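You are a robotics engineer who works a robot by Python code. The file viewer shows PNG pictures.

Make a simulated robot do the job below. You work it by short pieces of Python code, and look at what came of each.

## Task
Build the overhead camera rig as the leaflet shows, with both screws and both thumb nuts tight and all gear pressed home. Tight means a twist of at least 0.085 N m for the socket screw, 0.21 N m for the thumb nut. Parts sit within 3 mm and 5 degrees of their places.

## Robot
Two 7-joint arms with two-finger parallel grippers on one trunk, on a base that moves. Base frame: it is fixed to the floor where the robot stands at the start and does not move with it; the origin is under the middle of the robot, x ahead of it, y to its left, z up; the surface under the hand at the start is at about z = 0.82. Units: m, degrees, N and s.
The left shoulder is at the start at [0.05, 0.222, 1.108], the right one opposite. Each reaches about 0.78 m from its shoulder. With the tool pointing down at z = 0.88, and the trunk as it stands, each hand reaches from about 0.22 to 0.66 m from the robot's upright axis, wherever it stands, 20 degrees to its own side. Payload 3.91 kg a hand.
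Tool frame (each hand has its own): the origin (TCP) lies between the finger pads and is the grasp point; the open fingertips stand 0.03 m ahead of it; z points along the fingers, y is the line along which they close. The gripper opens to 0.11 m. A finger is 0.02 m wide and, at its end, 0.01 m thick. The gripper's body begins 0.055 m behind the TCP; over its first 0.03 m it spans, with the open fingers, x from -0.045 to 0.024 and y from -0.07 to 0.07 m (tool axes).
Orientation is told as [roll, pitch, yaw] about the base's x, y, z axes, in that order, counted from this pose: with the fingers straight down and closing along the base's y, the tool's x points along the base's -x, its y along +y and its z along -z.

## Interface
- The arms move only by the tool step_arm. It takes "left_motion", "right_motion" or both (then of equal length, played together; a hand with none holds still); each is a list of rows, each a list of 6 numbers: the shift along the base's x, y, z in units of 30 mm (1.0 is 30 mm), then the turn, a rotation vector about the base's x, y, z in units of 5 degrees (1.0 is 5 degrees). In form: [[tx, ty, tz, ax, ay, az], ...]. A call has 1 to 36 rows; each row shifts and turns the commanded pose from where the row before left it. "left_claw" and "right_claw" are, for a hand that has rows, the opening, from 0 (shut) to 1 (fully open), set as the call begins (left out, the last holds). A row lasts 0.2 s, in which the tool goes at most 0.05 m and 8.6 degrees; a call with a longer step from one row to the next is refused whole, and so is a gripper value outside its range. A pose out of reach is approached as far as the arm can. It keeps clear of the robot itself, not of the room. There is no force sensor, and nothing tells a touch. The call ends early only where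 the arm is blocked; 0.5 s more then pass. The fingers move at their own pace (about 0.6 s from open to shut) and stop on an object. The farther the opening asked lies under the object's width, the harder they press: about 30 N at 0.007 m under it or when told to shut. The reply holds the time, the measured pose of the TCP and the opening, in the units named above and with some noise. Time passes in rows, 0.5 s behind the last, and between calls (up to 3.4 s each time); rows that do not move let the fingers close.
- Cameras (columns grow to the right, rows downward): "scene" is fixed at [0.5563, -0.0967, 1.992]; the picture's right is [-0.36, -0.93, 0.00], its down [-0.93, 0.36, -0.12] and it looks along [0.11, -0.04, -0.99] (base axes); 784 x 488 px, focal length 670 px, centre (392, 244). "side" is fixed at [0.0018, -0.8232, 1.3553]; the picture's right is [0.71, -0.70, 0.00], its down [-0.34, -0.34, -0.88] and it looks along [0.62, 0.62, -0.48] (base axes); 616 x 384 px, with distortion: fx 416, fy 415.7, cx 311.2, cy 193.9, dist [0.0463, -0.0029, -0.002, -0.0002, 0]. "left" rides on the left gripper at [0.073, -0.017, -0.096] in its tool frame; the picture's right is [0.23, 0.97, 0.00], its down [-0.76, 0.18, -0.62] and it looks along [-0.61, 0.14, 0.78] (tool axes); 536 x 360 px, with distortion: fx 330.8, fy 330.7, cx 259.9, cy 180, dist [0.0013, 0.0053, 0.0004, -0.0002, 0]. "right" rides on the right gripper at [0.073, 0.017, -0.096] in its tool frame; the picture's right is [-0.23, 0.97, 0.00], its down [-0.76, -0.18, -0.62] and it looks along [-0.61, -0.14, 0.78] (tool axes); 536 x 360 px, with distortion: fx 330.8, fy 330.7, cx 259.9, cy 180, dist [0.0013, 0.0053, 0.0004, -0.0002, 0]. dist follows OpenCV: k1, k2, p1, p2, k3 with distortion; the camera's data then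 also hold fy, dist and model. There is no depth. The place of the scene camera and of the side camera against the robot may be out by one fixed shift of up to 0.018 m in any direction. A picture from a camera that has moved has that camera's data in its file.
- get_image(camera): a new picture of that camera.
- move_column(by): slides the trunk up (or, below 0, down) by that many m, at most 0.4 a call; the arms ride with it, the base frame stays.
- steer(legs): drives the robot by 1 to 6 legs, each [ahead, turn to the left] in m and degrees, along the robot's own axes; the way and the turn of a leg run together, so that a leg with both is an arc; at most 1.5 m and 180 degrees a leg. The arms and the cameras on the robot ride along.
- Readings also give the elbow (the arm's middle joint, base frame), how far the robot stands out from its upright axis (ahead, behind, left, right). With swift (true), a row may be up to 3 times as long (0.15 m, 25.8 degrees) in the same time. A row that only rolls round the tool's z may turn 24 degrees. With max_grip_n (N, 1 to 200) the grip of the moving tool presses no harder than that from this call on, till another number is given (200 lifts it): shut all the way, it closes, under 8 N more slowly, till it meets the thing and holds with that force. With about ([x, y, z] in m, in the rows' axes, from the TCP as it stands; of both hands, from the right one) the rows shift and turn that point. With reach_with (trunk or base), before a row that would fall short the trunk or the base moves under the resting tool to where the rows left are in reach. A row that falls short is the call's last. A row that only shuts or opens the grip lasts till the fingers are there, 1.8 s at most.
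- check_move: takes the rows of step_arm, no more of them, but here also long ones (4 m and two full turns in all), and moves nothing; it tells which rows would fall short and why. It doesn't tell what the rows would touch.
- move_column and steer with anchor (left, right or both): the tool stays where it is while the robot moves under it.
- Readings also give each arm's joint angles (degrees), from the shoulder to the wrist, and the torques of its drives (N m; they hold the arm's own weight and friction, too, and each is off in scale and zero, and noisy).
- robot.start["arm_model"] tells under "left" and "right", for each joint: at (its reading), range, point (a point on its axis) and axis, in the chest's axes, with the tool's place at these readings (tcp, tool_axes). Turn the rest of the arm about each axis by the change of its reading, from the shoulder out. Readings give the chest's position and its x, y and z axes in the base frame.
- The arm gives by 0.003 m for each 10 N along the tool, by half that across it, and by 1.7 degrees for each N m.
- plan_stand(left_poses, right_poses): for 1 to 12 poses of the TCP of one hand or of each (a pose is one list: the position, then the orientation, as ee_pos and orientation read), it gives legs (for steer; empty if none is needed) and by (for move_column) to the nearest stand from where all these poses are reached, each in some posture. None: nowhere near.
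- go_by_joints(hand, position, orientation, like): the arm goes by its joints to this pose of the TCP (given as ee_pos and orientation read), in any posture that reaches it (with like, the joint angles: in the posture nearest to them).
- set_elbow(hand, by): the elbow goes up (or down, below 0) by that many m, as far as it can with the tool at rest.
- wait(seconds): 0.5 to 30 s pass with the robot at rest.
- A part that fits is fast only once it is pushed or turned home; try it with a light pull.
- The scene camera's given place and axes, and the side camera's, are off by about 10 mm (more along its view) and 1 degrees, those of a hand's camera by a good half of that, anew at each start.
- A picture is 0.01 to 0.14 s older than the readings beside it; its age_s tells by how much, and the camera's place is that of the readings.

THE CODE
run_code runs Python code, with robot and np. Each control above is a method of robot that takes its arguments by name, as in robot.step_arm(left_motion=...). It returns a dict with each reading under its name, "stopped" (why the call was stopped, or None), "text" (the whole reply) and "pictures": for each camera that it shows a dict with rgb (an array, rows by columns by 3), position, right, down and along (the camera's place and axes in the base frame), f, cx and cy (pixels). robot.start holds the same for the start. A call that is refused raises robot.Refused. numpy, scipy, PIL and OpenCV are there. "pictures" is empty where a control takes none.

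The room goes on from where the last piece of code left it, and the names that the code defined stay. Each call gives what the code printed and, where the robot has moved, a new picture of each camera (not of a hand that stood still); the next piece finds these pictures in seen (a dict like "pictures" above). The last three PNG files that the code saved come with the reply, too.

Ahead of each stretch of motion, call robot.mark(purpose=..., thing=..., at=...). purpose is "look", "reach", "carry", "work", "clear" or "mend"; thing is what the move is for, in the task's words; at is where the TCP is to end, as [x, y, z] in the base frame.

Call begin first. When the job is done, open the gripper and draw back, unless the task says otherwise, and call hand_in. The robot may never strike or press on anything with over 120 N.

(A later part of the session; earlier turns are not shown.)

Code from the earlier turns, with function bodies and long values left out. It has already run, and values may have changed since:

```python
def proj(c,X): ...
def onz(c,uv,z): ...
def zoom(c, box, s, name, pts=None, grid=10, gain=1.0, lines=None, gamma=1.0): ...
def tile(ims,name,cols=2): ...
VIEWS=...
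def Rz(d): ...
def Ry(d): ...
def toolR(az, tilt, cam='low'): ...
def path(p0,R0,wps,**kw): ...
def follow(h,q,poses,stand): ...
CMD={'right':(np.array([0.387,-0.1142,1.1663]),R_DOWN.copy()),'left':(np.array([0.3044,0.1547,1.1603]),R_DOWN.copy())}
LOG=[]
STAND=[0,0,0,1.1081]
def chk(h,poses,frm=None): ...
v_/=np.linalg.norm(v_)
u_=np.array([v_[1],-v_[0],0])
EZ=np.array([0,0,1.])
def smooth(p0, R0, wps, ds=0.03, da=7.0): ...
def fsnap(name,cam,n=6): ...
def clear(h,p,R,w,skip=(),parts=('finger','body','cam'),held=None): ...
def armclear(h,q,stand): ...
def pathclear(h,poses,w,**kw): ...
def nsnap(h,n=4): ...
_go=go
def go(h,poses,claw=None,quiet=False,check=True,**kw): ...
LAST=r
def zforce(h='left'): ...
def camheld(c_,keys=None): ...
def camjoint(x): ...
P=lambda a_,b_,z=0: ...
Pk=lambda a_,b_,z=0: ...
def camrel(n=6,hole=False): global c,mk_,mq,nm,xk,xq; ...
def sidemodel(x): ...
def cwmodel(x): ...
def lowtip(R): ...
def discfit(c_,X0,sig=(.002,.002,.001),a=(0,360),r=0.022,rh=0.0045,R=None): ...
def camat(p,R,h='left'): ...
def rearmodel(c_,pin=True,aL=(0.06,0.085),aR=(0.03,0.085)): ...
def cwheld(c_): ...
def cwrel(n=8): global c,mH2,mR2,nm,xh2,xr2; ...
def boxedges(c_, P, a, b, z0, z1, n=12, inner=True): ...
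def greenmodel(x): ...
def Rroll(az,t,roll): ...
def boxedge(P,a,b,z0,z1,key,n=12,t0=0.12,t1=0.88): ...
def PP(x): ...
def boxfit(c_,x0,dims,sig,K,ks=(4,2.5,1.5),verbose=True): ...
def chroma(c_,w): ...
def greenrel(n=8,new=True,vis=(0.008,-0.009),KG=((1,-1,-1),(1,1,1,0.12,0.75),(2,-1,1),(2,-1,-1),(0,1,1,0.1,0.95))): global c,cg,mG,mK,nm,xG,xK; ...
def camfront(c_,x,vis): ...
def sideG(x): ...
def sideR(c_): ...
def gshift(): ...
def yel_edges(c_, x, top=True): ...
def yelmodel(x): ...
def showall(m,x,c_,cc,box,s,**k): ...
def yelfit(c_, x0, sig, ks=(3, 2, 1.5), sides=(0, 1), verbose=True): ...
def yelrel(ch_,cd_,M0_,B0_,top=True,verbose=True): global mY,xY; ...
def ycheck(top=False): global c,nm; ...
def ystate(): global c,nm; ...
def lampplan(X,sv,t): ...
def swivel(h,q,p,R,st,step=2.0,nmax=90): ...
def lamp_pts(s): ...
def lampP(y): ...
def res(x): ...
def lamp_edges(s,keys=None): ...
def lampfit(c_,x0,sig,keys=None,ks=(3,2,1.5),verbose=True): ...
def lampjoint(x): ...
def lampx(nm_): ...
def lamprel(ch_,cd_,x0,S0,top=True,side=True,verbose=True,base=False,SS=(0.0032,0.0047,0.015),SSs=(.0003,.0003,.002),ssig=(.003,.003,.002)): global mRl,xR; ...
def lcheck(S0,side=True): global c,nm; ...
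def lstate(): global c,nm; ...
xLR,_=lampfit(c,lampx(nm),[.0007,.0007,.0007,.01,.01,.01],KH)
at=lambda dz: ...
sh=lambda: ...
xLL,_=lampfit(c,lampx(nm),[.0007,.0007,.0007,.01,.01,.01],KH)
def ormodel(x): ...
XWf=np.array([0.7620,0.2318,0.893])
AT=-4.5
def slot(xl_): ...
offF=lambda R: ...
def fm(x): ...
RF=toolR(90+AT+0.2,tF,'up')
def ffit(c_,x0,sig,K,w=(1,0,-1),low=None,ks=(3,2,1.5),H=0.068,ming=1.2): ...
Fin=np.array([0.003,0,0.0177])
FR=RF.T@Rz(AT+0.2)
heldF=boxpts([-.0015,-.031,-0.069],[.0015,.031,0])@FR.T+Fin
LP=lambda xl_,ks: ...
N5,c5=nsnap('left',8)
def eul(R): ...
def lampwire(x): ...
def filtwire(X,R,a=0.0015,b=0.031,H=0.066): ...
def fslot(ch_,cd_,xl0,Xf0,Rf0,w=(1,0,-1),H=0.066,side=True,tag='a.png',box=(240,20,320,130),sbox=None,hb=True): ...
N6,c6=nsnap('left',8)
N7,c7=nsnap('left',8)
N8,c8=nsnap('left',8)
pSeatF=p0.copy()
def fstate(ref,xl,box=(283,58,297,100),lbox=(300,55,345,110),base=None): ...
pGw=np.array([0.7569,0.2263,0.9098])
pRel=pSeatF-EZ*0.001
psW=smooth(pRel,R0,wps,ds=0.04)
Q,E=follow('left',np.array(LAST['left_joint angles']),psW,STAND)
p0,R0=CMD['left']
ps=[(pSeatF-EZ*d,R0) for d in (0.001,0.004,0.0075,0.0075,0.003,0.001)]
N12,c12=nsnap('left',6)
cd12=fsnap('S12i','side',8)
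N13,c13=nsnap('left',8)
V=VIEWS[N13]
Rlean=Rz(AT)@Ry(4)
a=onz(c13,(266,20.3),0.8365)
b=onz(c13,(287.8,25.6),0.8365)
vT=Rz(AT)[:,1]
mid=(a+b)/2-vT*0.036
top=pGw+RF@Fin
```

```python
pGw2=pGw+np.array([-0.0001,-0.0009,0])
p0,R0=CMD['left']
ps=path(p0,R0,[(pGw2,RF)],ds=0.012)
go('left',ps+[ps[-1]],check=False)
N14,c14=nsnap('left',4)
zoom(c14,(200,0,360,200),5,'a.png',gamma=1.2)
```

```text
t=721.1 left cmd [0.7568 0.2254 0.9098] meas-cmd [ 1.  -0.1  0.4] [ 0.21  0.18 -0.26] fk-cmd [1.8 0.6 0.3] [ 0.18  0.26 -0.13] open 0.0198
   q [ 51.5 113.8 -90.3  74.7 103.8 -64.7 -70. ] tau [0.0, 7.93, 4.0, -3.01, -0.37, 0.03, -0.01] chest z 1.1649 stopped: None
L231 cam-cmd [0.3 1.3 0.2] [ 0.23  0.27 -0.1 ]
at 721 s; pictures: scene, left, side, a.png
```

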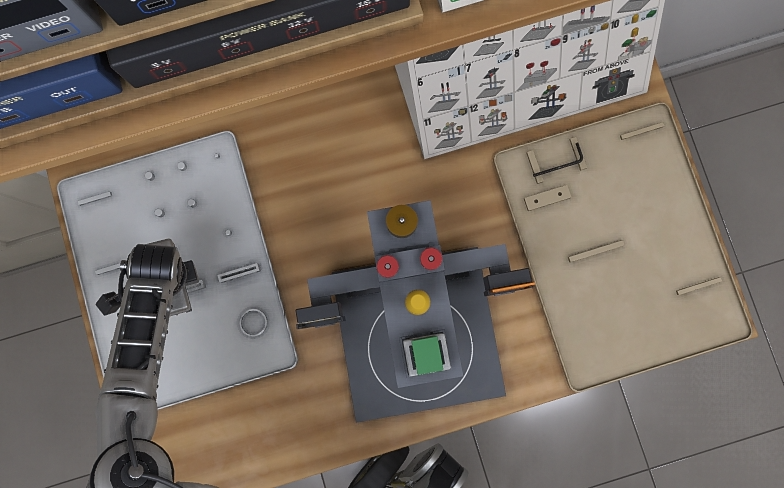

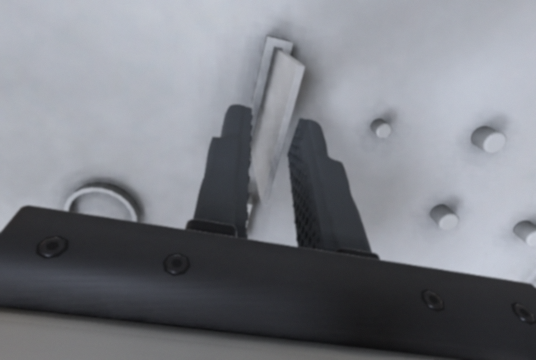

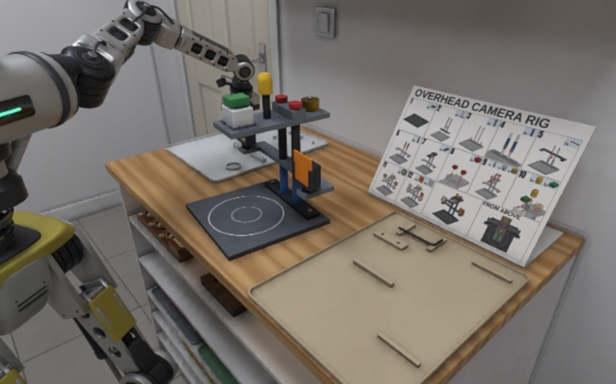

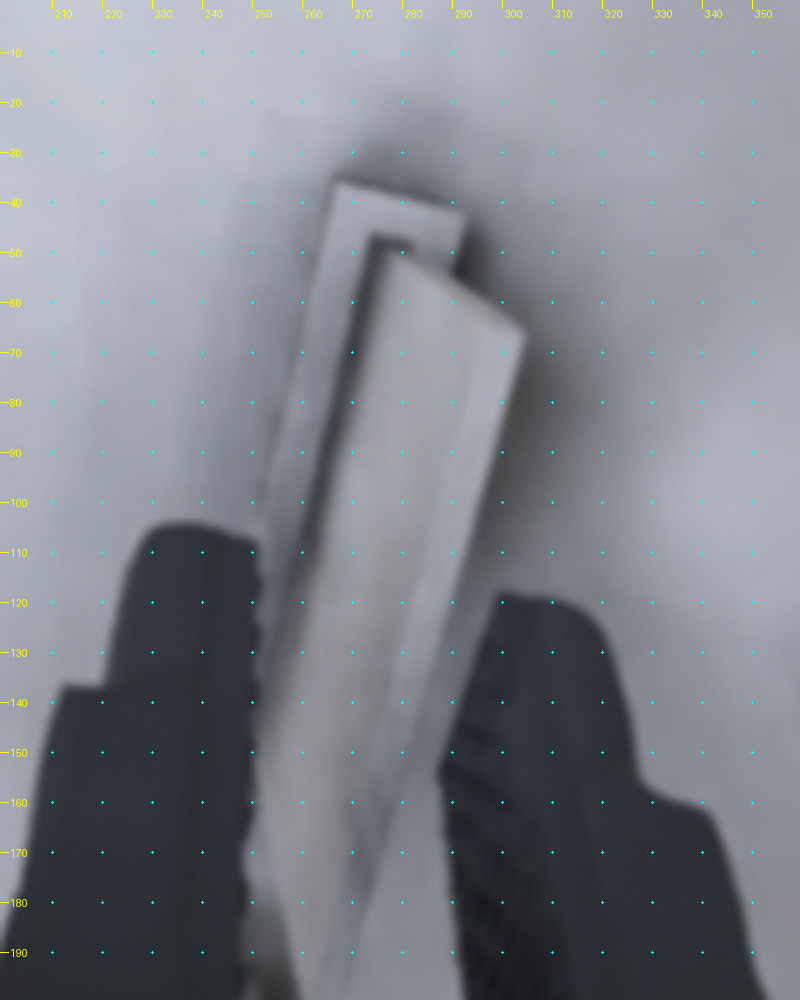

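```python
p0,R0=CMD['left']
go('left',[(p0,R0)],claw=0.0,check=False)
N15,c15=nsnap('left',8); V=VIEWS[N15]
Xw=V['p']+V['R']@Fin; Rw=V['R']@FR
tile([zoom(c15,(240,20,320,130),9,None,gamma=1.3,lines=[proj(c15,l) for l in filtwire(Xw,Rw)]),zoom(c15,(240,20,320,130),9,None,gamma=1.3)],'a.png')
# target: same command offset against the lamp as worked on the right
cmdR=LOG[[i for i,l in enumerate(LOG) if abs(l[1][0][2]-1.0892)<2e-4 and l[1][0][1]<-0.27][0]][1]
dLR=slot(xLL)-slot(xLR); RSL=Rz(np.degrees(xLL[3]-xLR[3]))@cmdR[1]
pSL=cmdR[0]+dLR+EZ*0.009
print(pSL,cmdR[0])
wps=[(p0+EZ*0.035,R0),(p0+np.array([-0.03,-0.03,0.13]),toolR(84,12,'up')),(pSL+np.array([0.01,0.05,0.02]),RSL),(pSL+EZ*0.012,RSL),(pSL,RSL)]
psL=smooth(p0,R0,wps,ds=0.035)
print(len(psL)); print([clear('left',p,R,0.003,held=heldF) for p,R in psL]); print(chk('left',psL))
Q,E=follow('left',np.array(LAST['left_joint angles']),psL+[(pSL-EZ*0.06,RSL)],STAND); print(E.max(), min(armclear('left',q,STAND) for q in Q),Q[-1].round(0))
print(clear('left',pSL-EZ*0.058,RSL,0.02,skip=('lampL',)))
```

```text
t=721.7 left cmd [0.7568 0.2254 0.9098] meas-cmd [ 0.8 -0.4 -0.1] [ 0.21  0.18 -0.26] fk-cmd [2.1 0.5 0.3] [ 0.14  0.15 -0.06] open 0.0021
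   q [ 51.5 113.8 -90.3  74.7 103.8 -64.6 -69.9] tau [-0.26, 9.11, 4.78, -3.28, -0.33, -0.1, -0.02] chest z 1.1649 stopped: None
L232 cam-cmd [ 0.3  1.  -0.1] [ 0.23  0.28 -0.11]
[0.6075 0.0066 1.0979] [ 0.5504 -0.2749  1.0892]
12
[(0.0322, 'held', 'trayL'), (0.0653, 'held', 'trayL'), (0.0964, 'body', 'shelf'), (0.0772, 'body', 'shelf'), (0.0704, 'body', 'shelf'), (0.0763, 'body', 'shelf'), (0.0794, 'held', 'lampL'), (0.0502, 'held', 'lampL'), (0.0286, 'held', 'lampL'), (0.0265, 'held', 'lampL'), (0.0237, 'held', 'lampL'), (0.0065, 'held', 'lampL')]
True
4.898764701853845e-05 (0.0548, 'fore', 'beaconOn') [ 29. 123. -40. 119. 107. -82. -29.]
(0.0401, 'body', 'headblock')
at 722 s; pictures: scene, left, side, a.png
```

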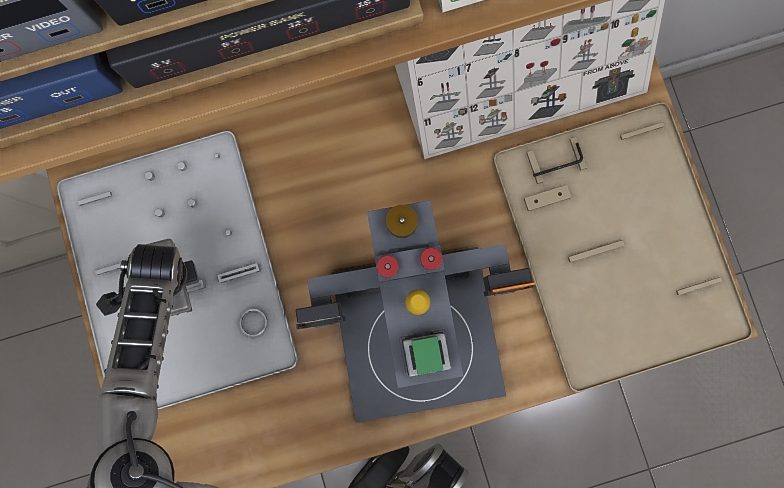

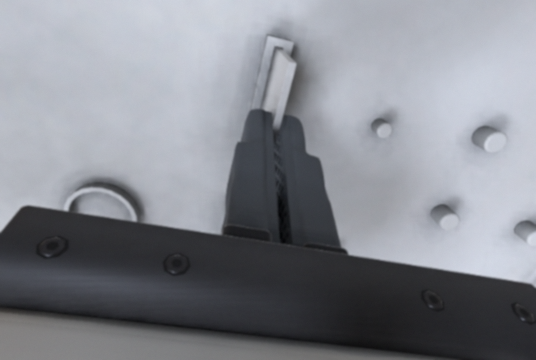

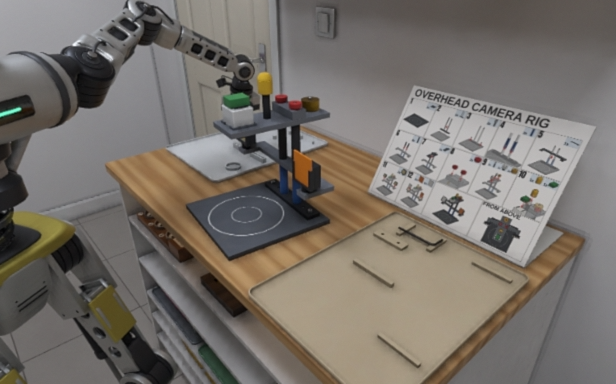

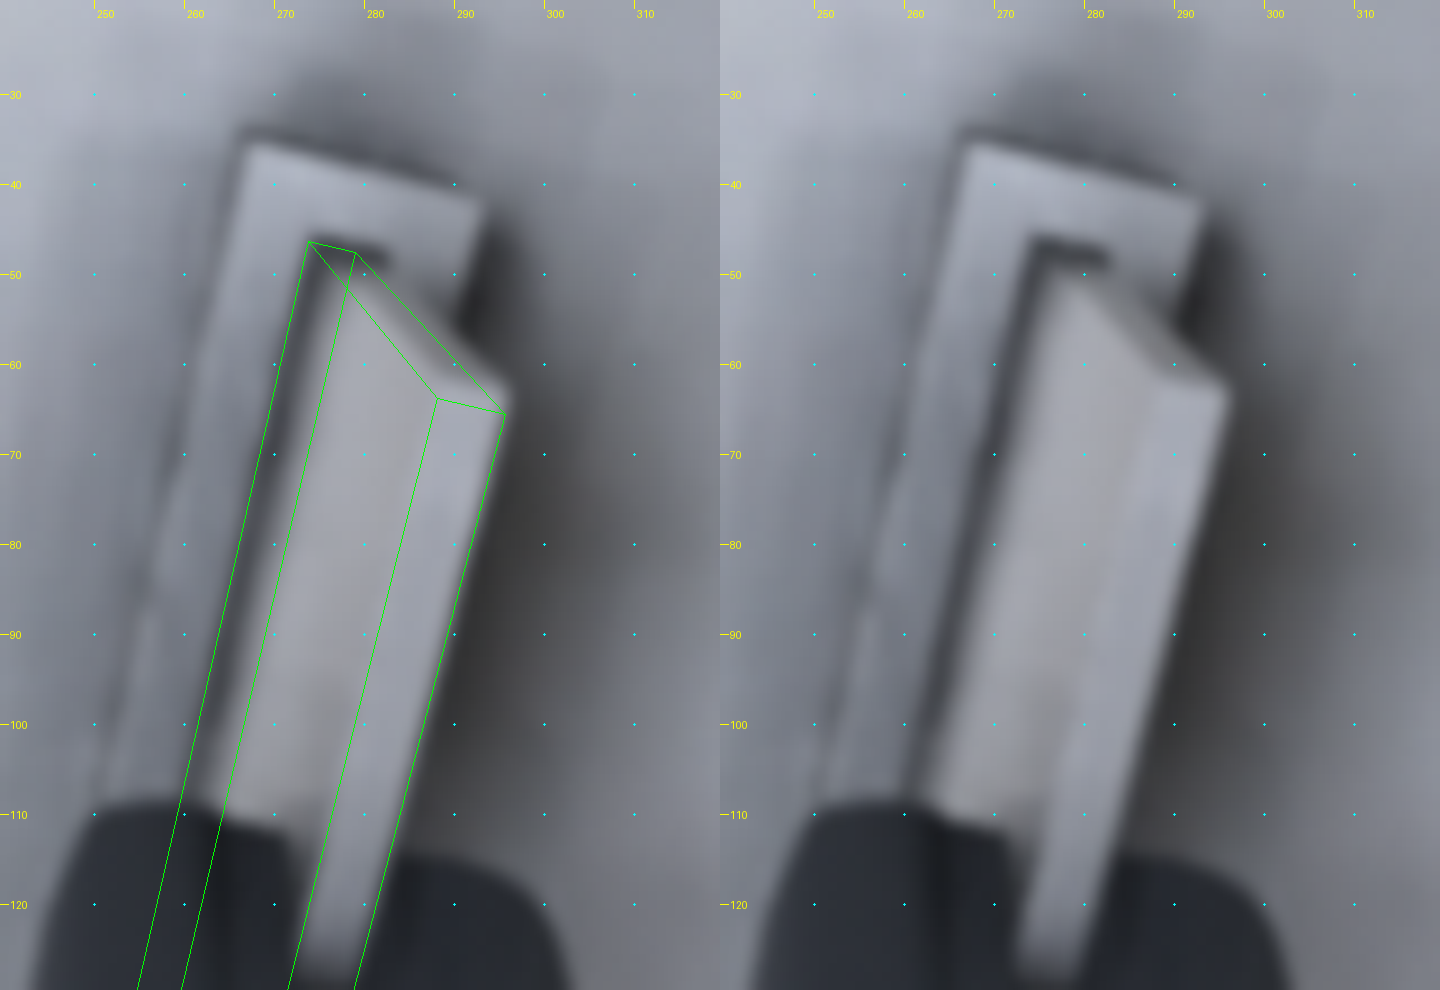

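```python
FinW=Fin+FR[:,1]*0.0012
pSL2=pSL-v_*0.0012+EZ*0.002
wps=[(p0+EZ*0.035,R0),(p0+np.array([-0.03,-0.03,0.13]),toolR(84,12,'up')),(pSL2+np.array([0.01,0.05,0.022]),RSL),(pSL2+EZ*0.012,RSL),(pSL2,RSL)]
psL=[(p0+EZ*0.008,R0)]+smooth(p0+EZ*0.008,R0,wps,ds=0.03)
print(np.array([p for p,R in psL[:3]]).round(4), pathclear('left',psL[1:],0.003,held=heldF))
robot.mark(purpose='carry',thing='white filter',at=list(pSL2-EZ*0.058))
go('left',psL+[psL[-1]])
N16,c16=nsnap('left',8); cd16=fsnap('S13a','side',8); V=VIEWS[N16]
Xw=V['p']+V['R']@FinW; Rw=V['R']@FR
u,v=proj(cd16,slot(xLL))[0].astype(int)
tile([zoom(c16,(240,20,325,130),9,None,gamma=0.7,lines=[proj(c16,l) for l in filtwire(Xw,Rw)+lampwire(xLL)]),zoom(c16,(240,20,325,130),9,None,gamma=0.7)],'a.png')
tile([zoom(cd16,(u-25,v-46,u+25,v+36),12,None,gamma=0.7,lines=[proj(cd16,l) for l in filtwire(Xw,Rw)+lampwire(xLL)]),zoom(cd16,(u-25,v-46,u+25,v+36),12,None,gamma=0.7)],'b.png')
```

```text
[[0.7568 0.2254 0.9178]
 [0.7568 0.2254 0.9457]
 [0.7533 0.222  0.9737]] ((0.0085, 'held', 'lampL'), 13)
t=725.3 left cmd [0.6073 0.0054 1.0999] meas-cmd [ 0.3 -2.1 -0.4] [ 0.23  0.15 -0.26] fk-cmd [ 1.4 -0.4 -1.3] [ 0.15  0.22 -0.47] open 0.0021
   q [ 31.1 125.3 -30.6 115.  113.1 -93.  -32.1] tau [2.76, 8.29, 4.84, -3.49, -0.2, -0.18, -0.09] chest z 1.1626 stopped: None
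L233 cam-cmd [-0.9 -0.4 -1.1] [ 0.26  0.2  -0.43]
at 725 s; pictures: scene, left, side, a.png, b.png
```

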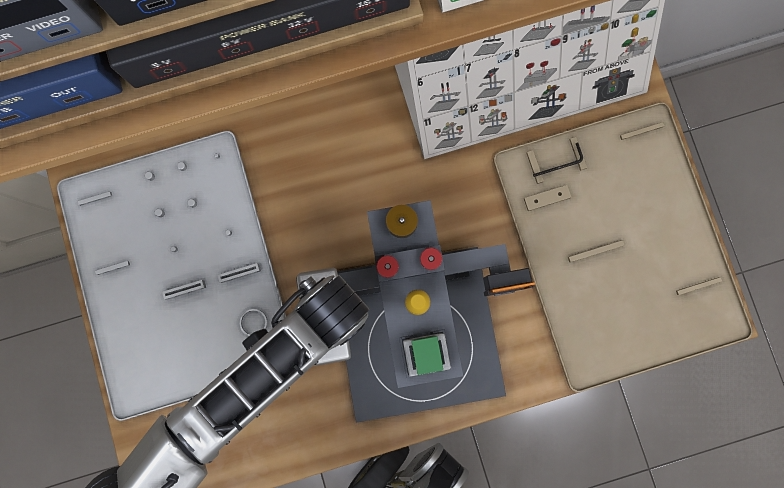

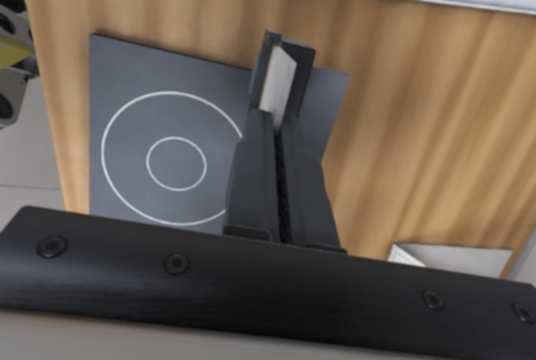

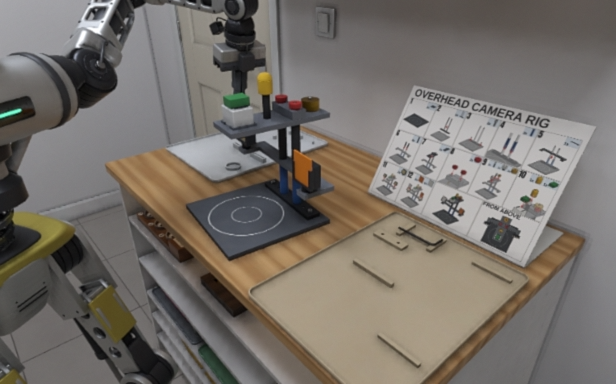

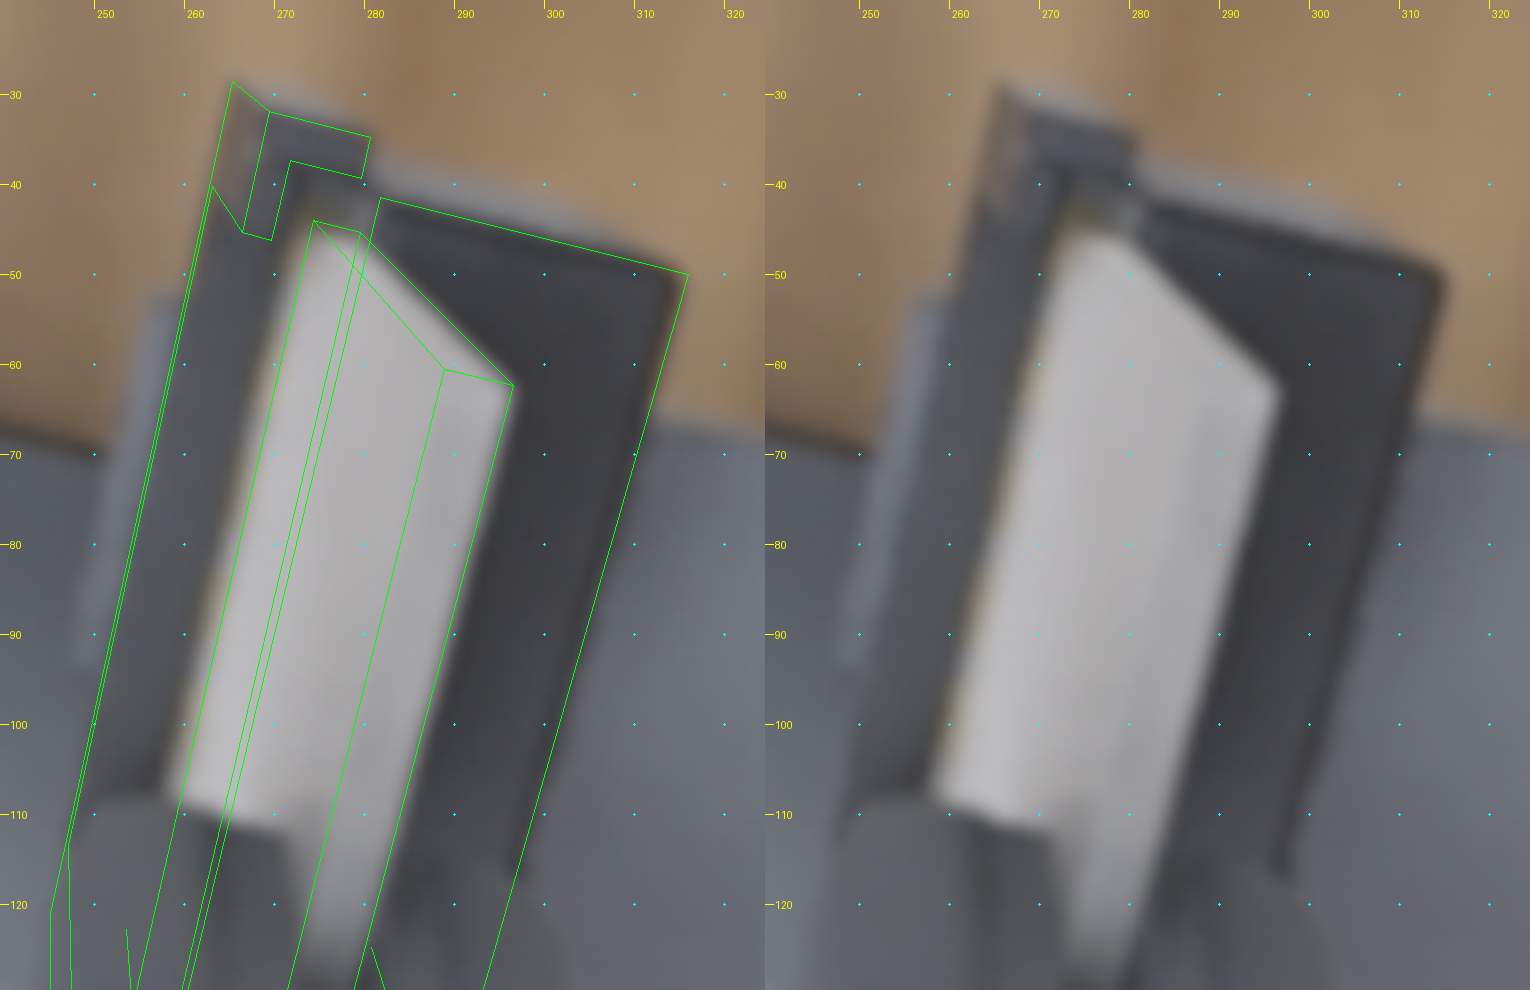

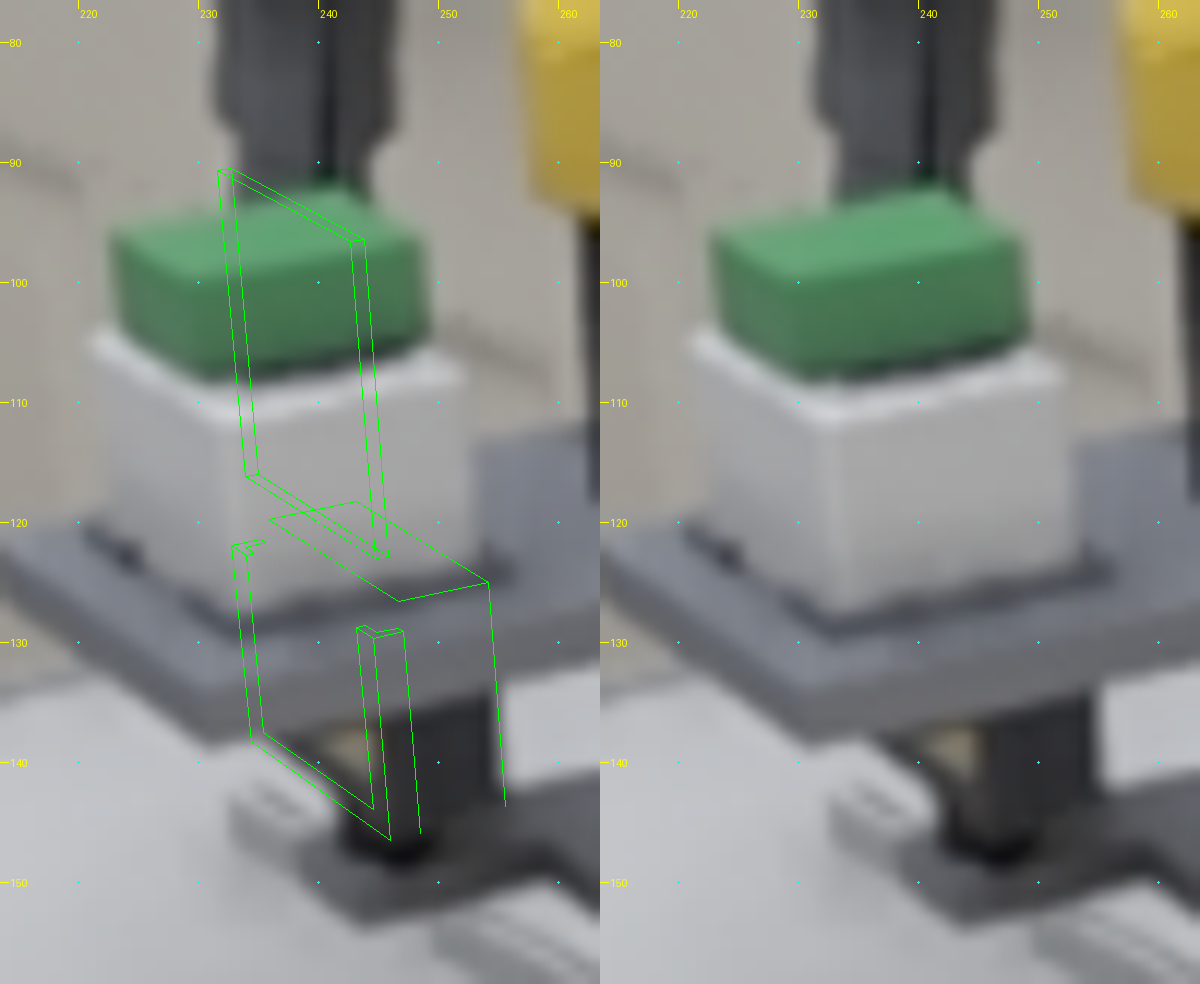

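```python
xw16=fslot(c16,None,xLL,Xw,Rw,w=None,side=False,hb=False,H=0.0665,box=(240,20,325,130))
xw16b=fslot(c16,None,xLL,Xw,Rw,w=None,side=False,hb=True,H=0.0665,box=(240,20,325,130),tag='b.png')
```

```text
fit n 66 / 66 inl 66 med 0.10 sd [0.18 0.11 0.53 3.74 3.98 3.01 0.18 0.18 0.97 5.12 5.97 5.08 1.5  1.5  1.5  2.  ]
lamp [-42.86 144.27 174.5 ] [-11.67   0.32  -0.19] filter top [-56.68 142.33 250.99] [-11.57   0.27  -0.08] H 66.5 side [0. 0. 0.]
bottom rel lamp [-14.13  -2.01   9.99] L [-14.18  28.99   9.95] R [-14.07 -33.01  10.04] top [-13.82  -1.92  76.49]
fit n 80 / 80 inl 80 med 0.09 sd [0.18 0.11 0.53 3.74 3.98 3.01 0.18 0.18 0.98 4.5  3.92 4.39 1.5  1.5  1.5  2.16]
lamp [-42.86 144.27 174.5 ] [-11.67   0.32  -0.19] filter top [-56.71 142.36 251.06] [-11.57   0.74   0.14] H 67.0 side [0. 0. 0.]
bottom rel lamp [-14.71  -1.73   9.59] L [-14.76  29.27   9.66] R [-14.66 -32.73   9.51] top [-13.84  -1.89  76.56]
at 725 s; pictures: a.png, b.png
```

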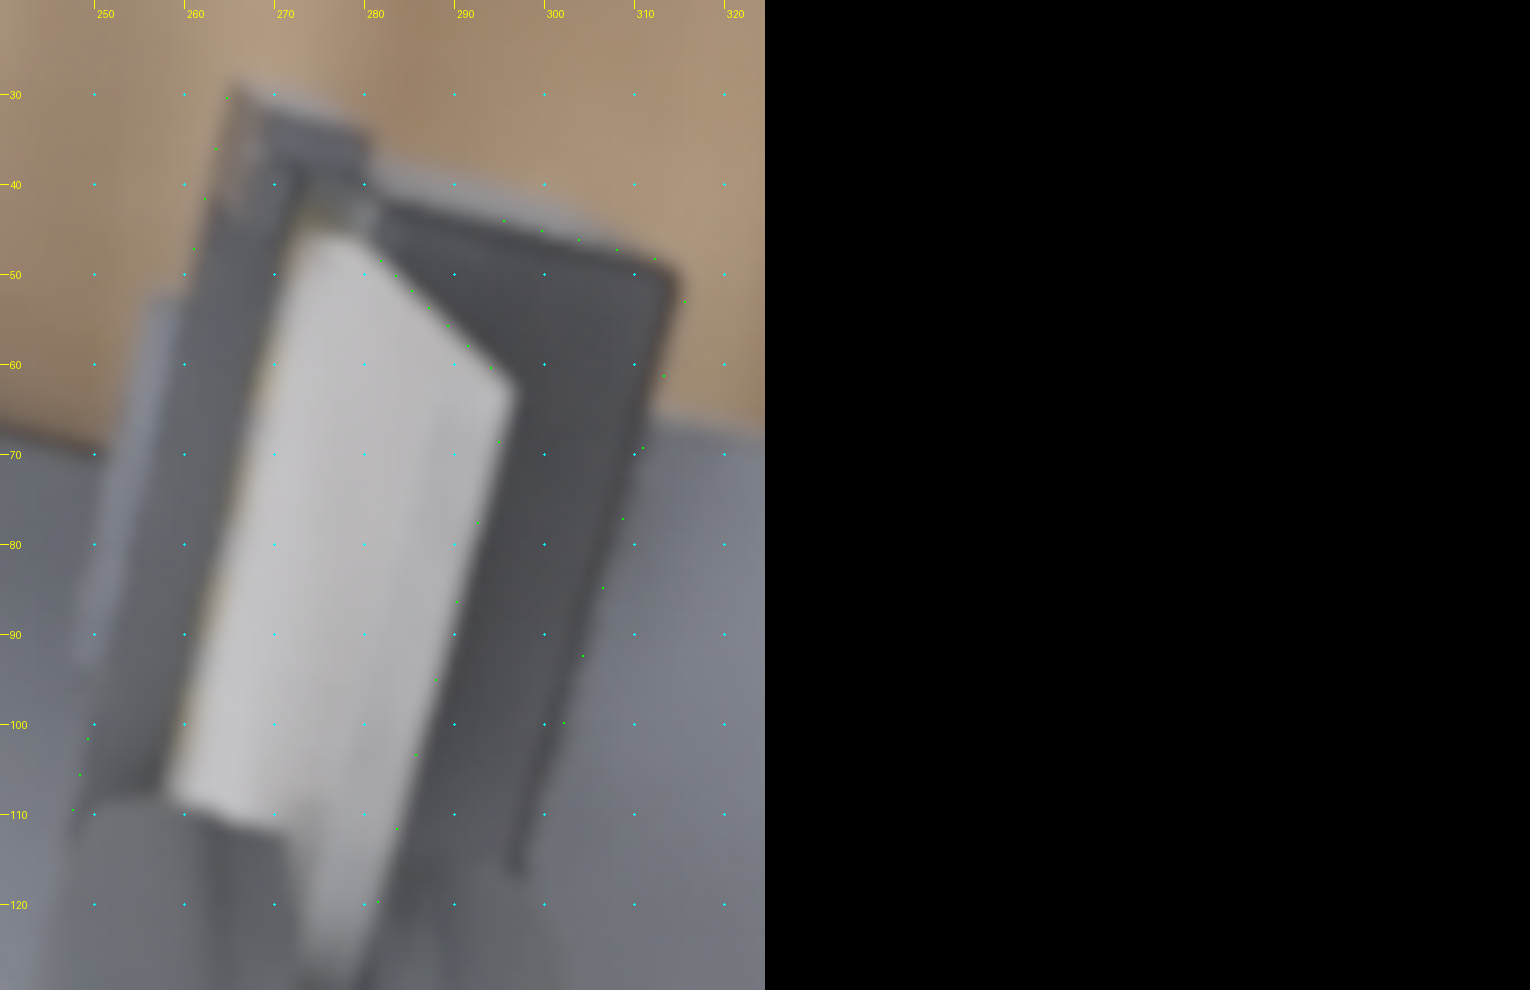

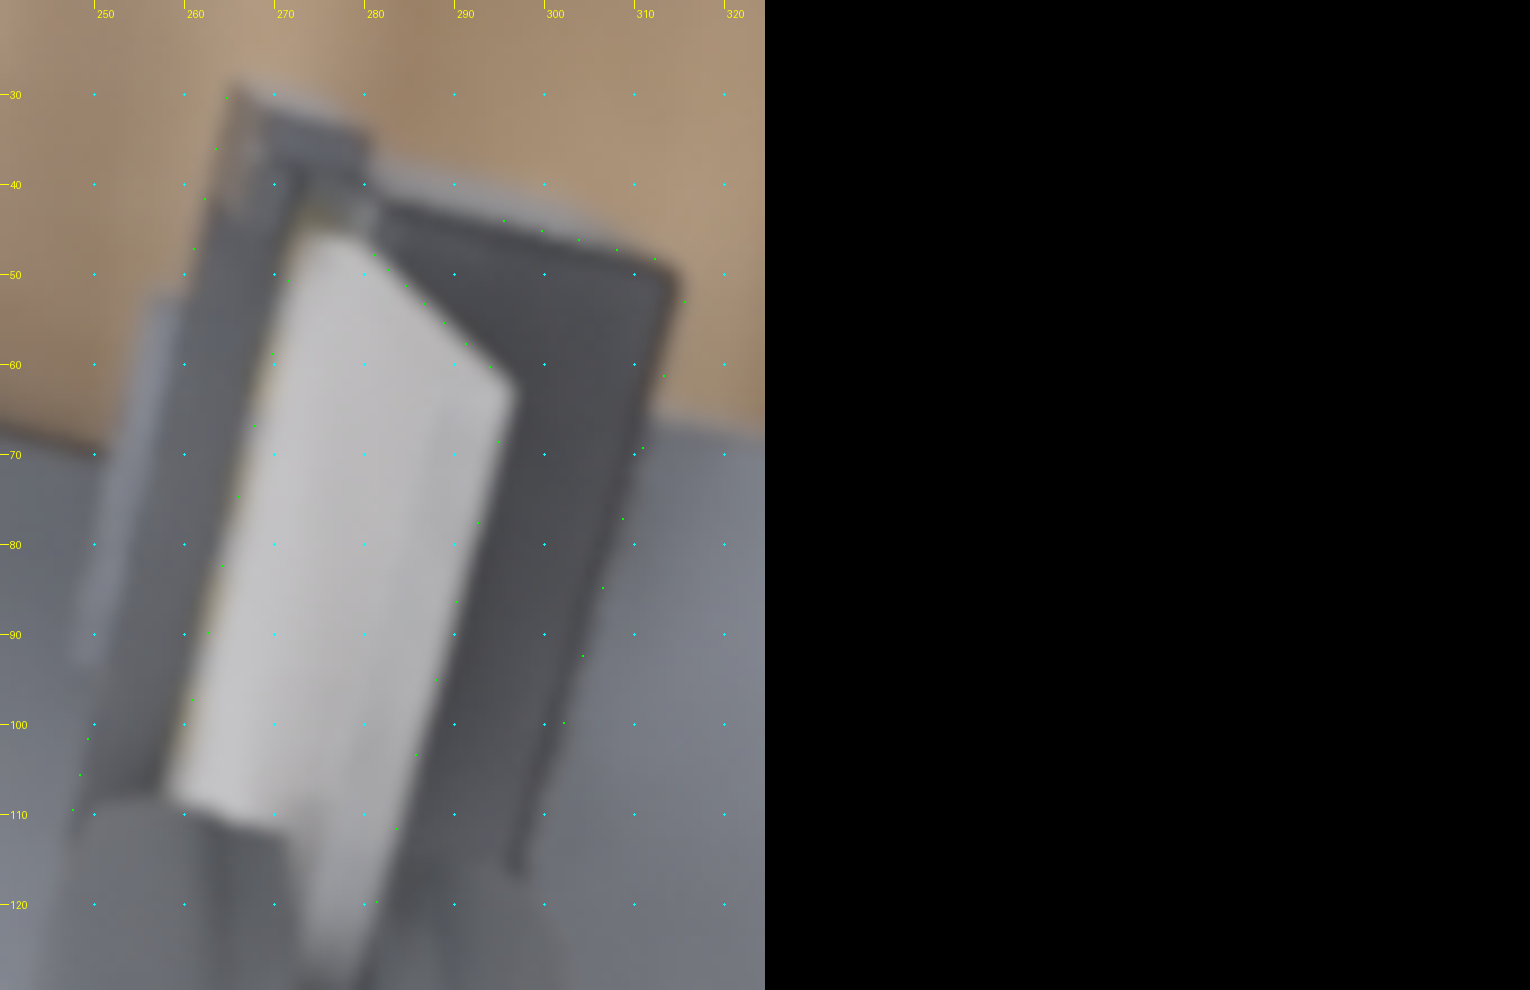

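```python
F0=zforce()
p0,R0=CMD['left']
pB=p0+v_*0.0016-EZ*0.011
ps=path(p0,R0,[(pB+EZ*0.007,R0),(pB,R0)],ds=0.004)
go('left',ps+[ps[-1]],check=False)
N17,c17=nsnap('left',8); V=VIEWS[N17]
print('zerr',(V['p']-CMD['left'][0]).round(4),'dF',(zforce()-F0).round(1))
xw17=fslot(c17,None,xLL,V['p']+V['R']@FinW,V['R']@FR,w=None,side=False,hb=False,H=0.0665,box=(240,20,325,130))
tile([zoom(c17,(250,20,325,80),12,None,gamma=0.6),zoom(c6,(250,20,325,80),12,None,gamma=0.6)],'b.png')
```

```text
t=726.3 left cmd [0.6076 0.007  1.0889] meas-cmd [ 0.1 -0.9 -0.7] [ 0.33  0.13 -0.26] fk-cmd [ 1.   0.3 -1. ] [ 0.18  0.15 -0.39] open 0.0021
   q [ 31.  125.7 -32.8 116.1 112.4 -90.6 -32. ] tau [2.71, 8.26, 5.17, -3.18, -0.27, -0.14, -0.02] chest z 1.163 stopped: None
L234 cam-cmd [-1.3  0.5 -1.4] [ 0.2   0.21 -0.41]
zerr [ 0.    -0.    -0.001] dF [-0.7 -0.7  0.6]
fit n 66 / 66 inl 64 med 0.09 sd [0.16 0.12 0.55 3.7  3.34 3.   0.18 0.18 0.97 5.21 5.97 5.1  1.5  1.5  1.5  2.  ]
lamp [-43.16 144.56 174.54] [-11.8    0.    -0.19] filter top [-57.21 144.82 239.86] [-11.54   0.25  -0.05] H 66.5 side [0. 0. 0.]
bottom rel lamp [-14.34   0.19  -1.17] L [-14.48  31.19  -1.2 ] R [-14.2  -30.81  -1.14] top [-14.05   0.25  65.33]
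at 726 s; pictures: scene, left, side, a.png, b.png
```

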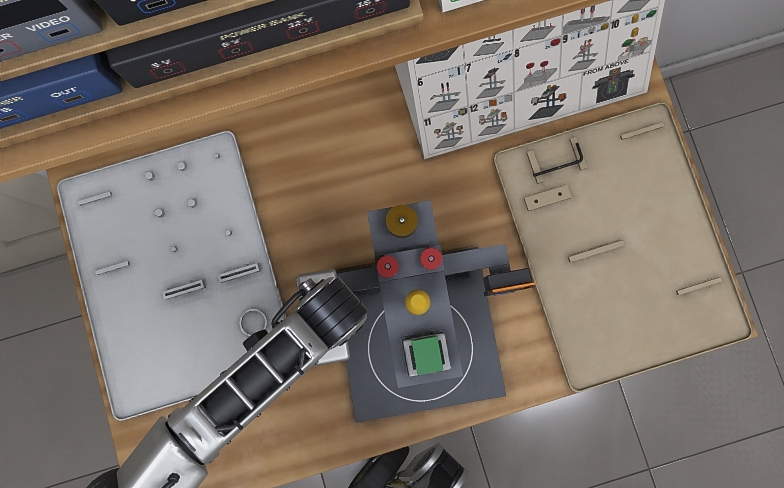

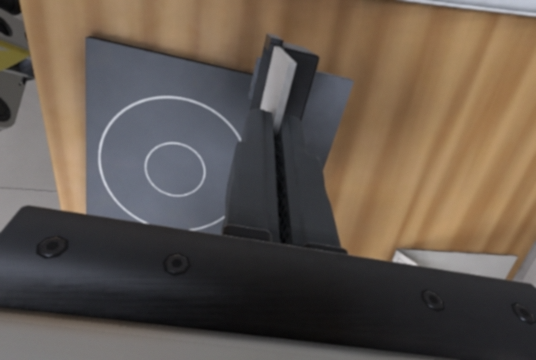

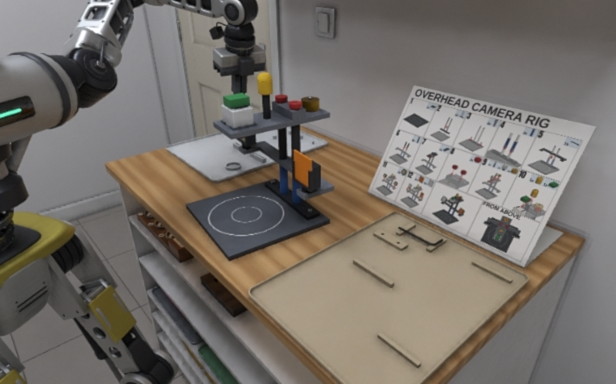

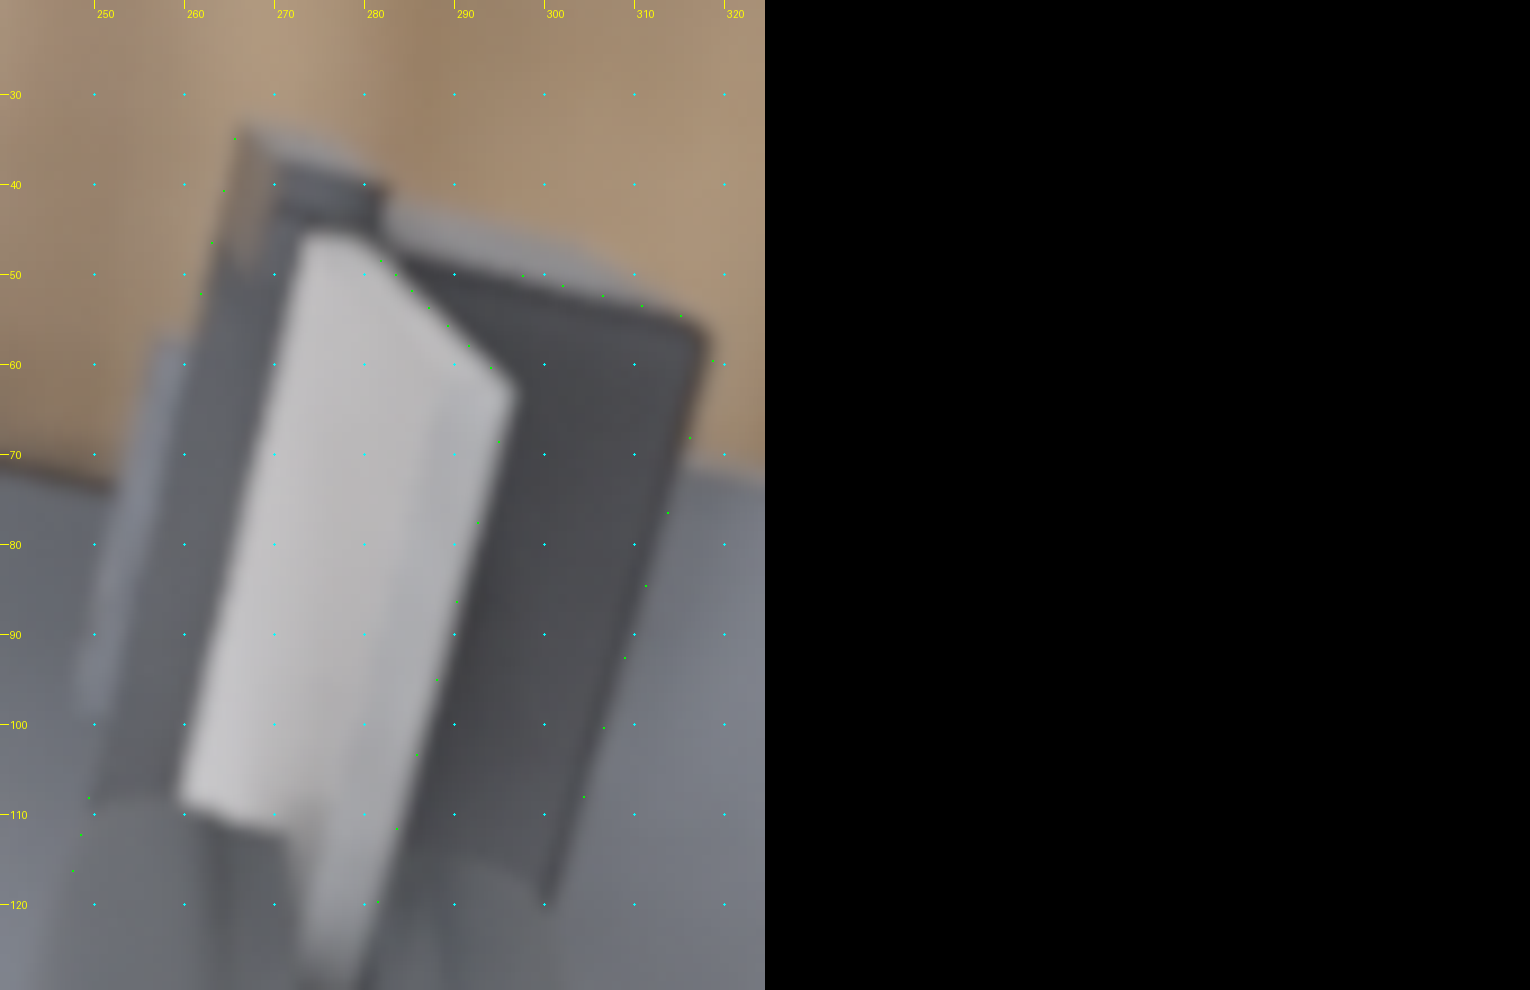

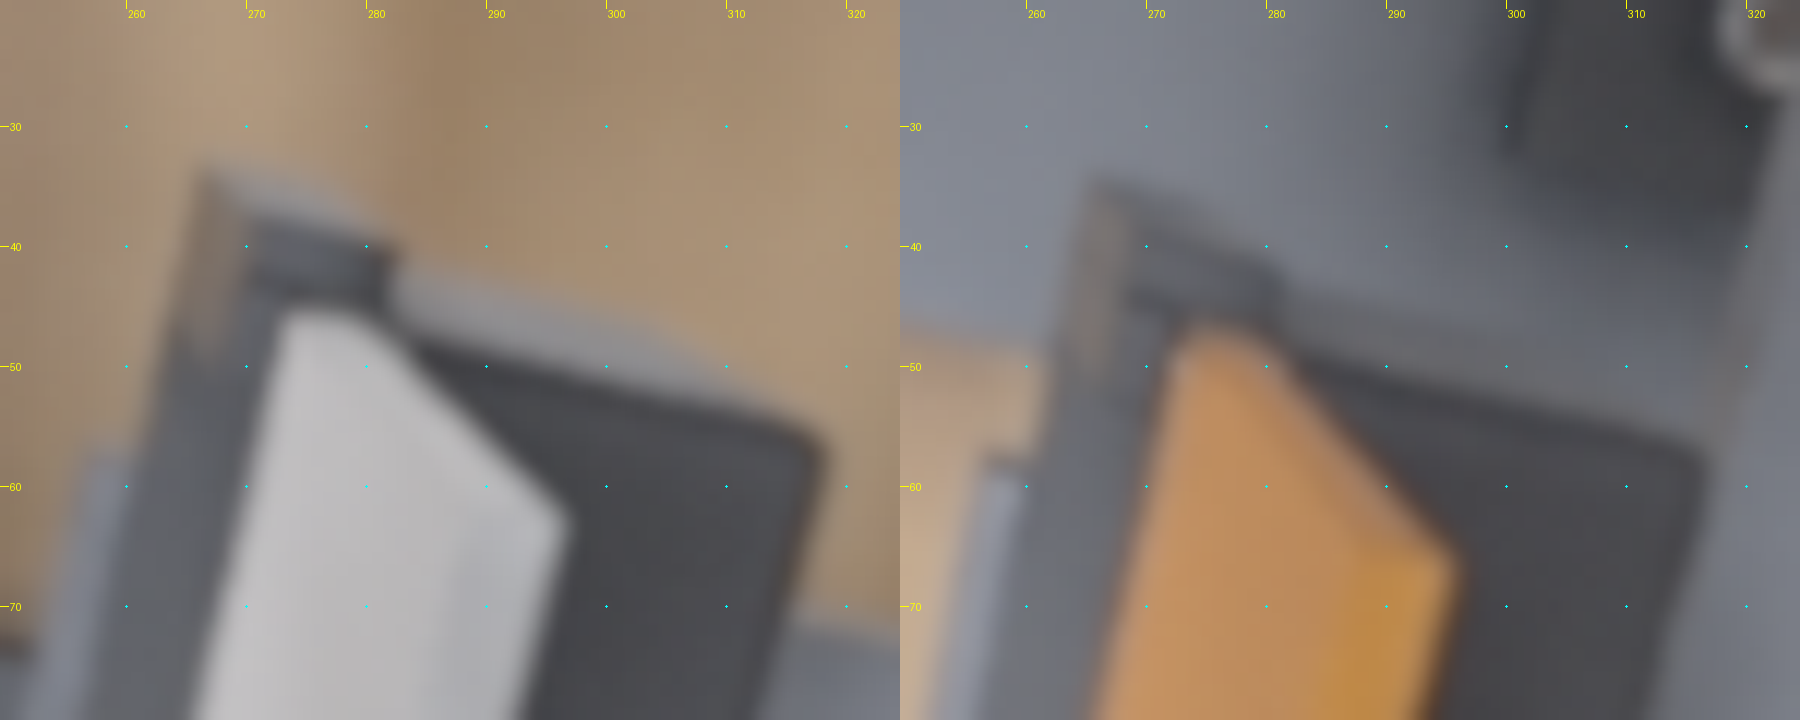

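```python
p0,R0=CMD['left']
pB=p0+u_*0.0002-v_*0.0003-EZ*0.0105
ps=path(p0,R0,[(pB+EZ*0.0085,R0),(pB,R0)],ds=0.003)
go('left',ps+[ps[-1]],check=False)
Fin0=Fin; Fin=FinW
N18,c18=fstate(N17,xLL)
tile([zoom(c18,(240,20,330,130),9,None,gamma=0.6),zoom(c7,(240,20,330,130),9,None,gamma=0.6)],'a.png')
```

```text
t=727.4 left cmd [0.6077 0.0066 1.0784] meas-cmd [-0.  -2.1 -1.2] [ 0.33  0.13 -0.36] fk-cmd [ 1.4 -0.3 -0.9] [ 0.2   0.13 -0.34] open 0.0021
   q [ 30.7 125.  -34.  116.7 111.3 -89.2 -31.3] tau [2.24, 7.64, 4.97, -3.42, -0.16, -0.13, -0.03] chest z 1.163 stopped: None
L235 cam-cmd [ 0.3 -0.3 -0.4] [ 0.17  0.02 -0.4 ]
zerr [ 0.6 -0.9 -0.8] dF [ 0.5 -1.3 -1.5] slip [ 0.04 -0.02] top above lamp 55.2 lamp shift None
at 727 s; pictures: scene, left, side, a.png
```

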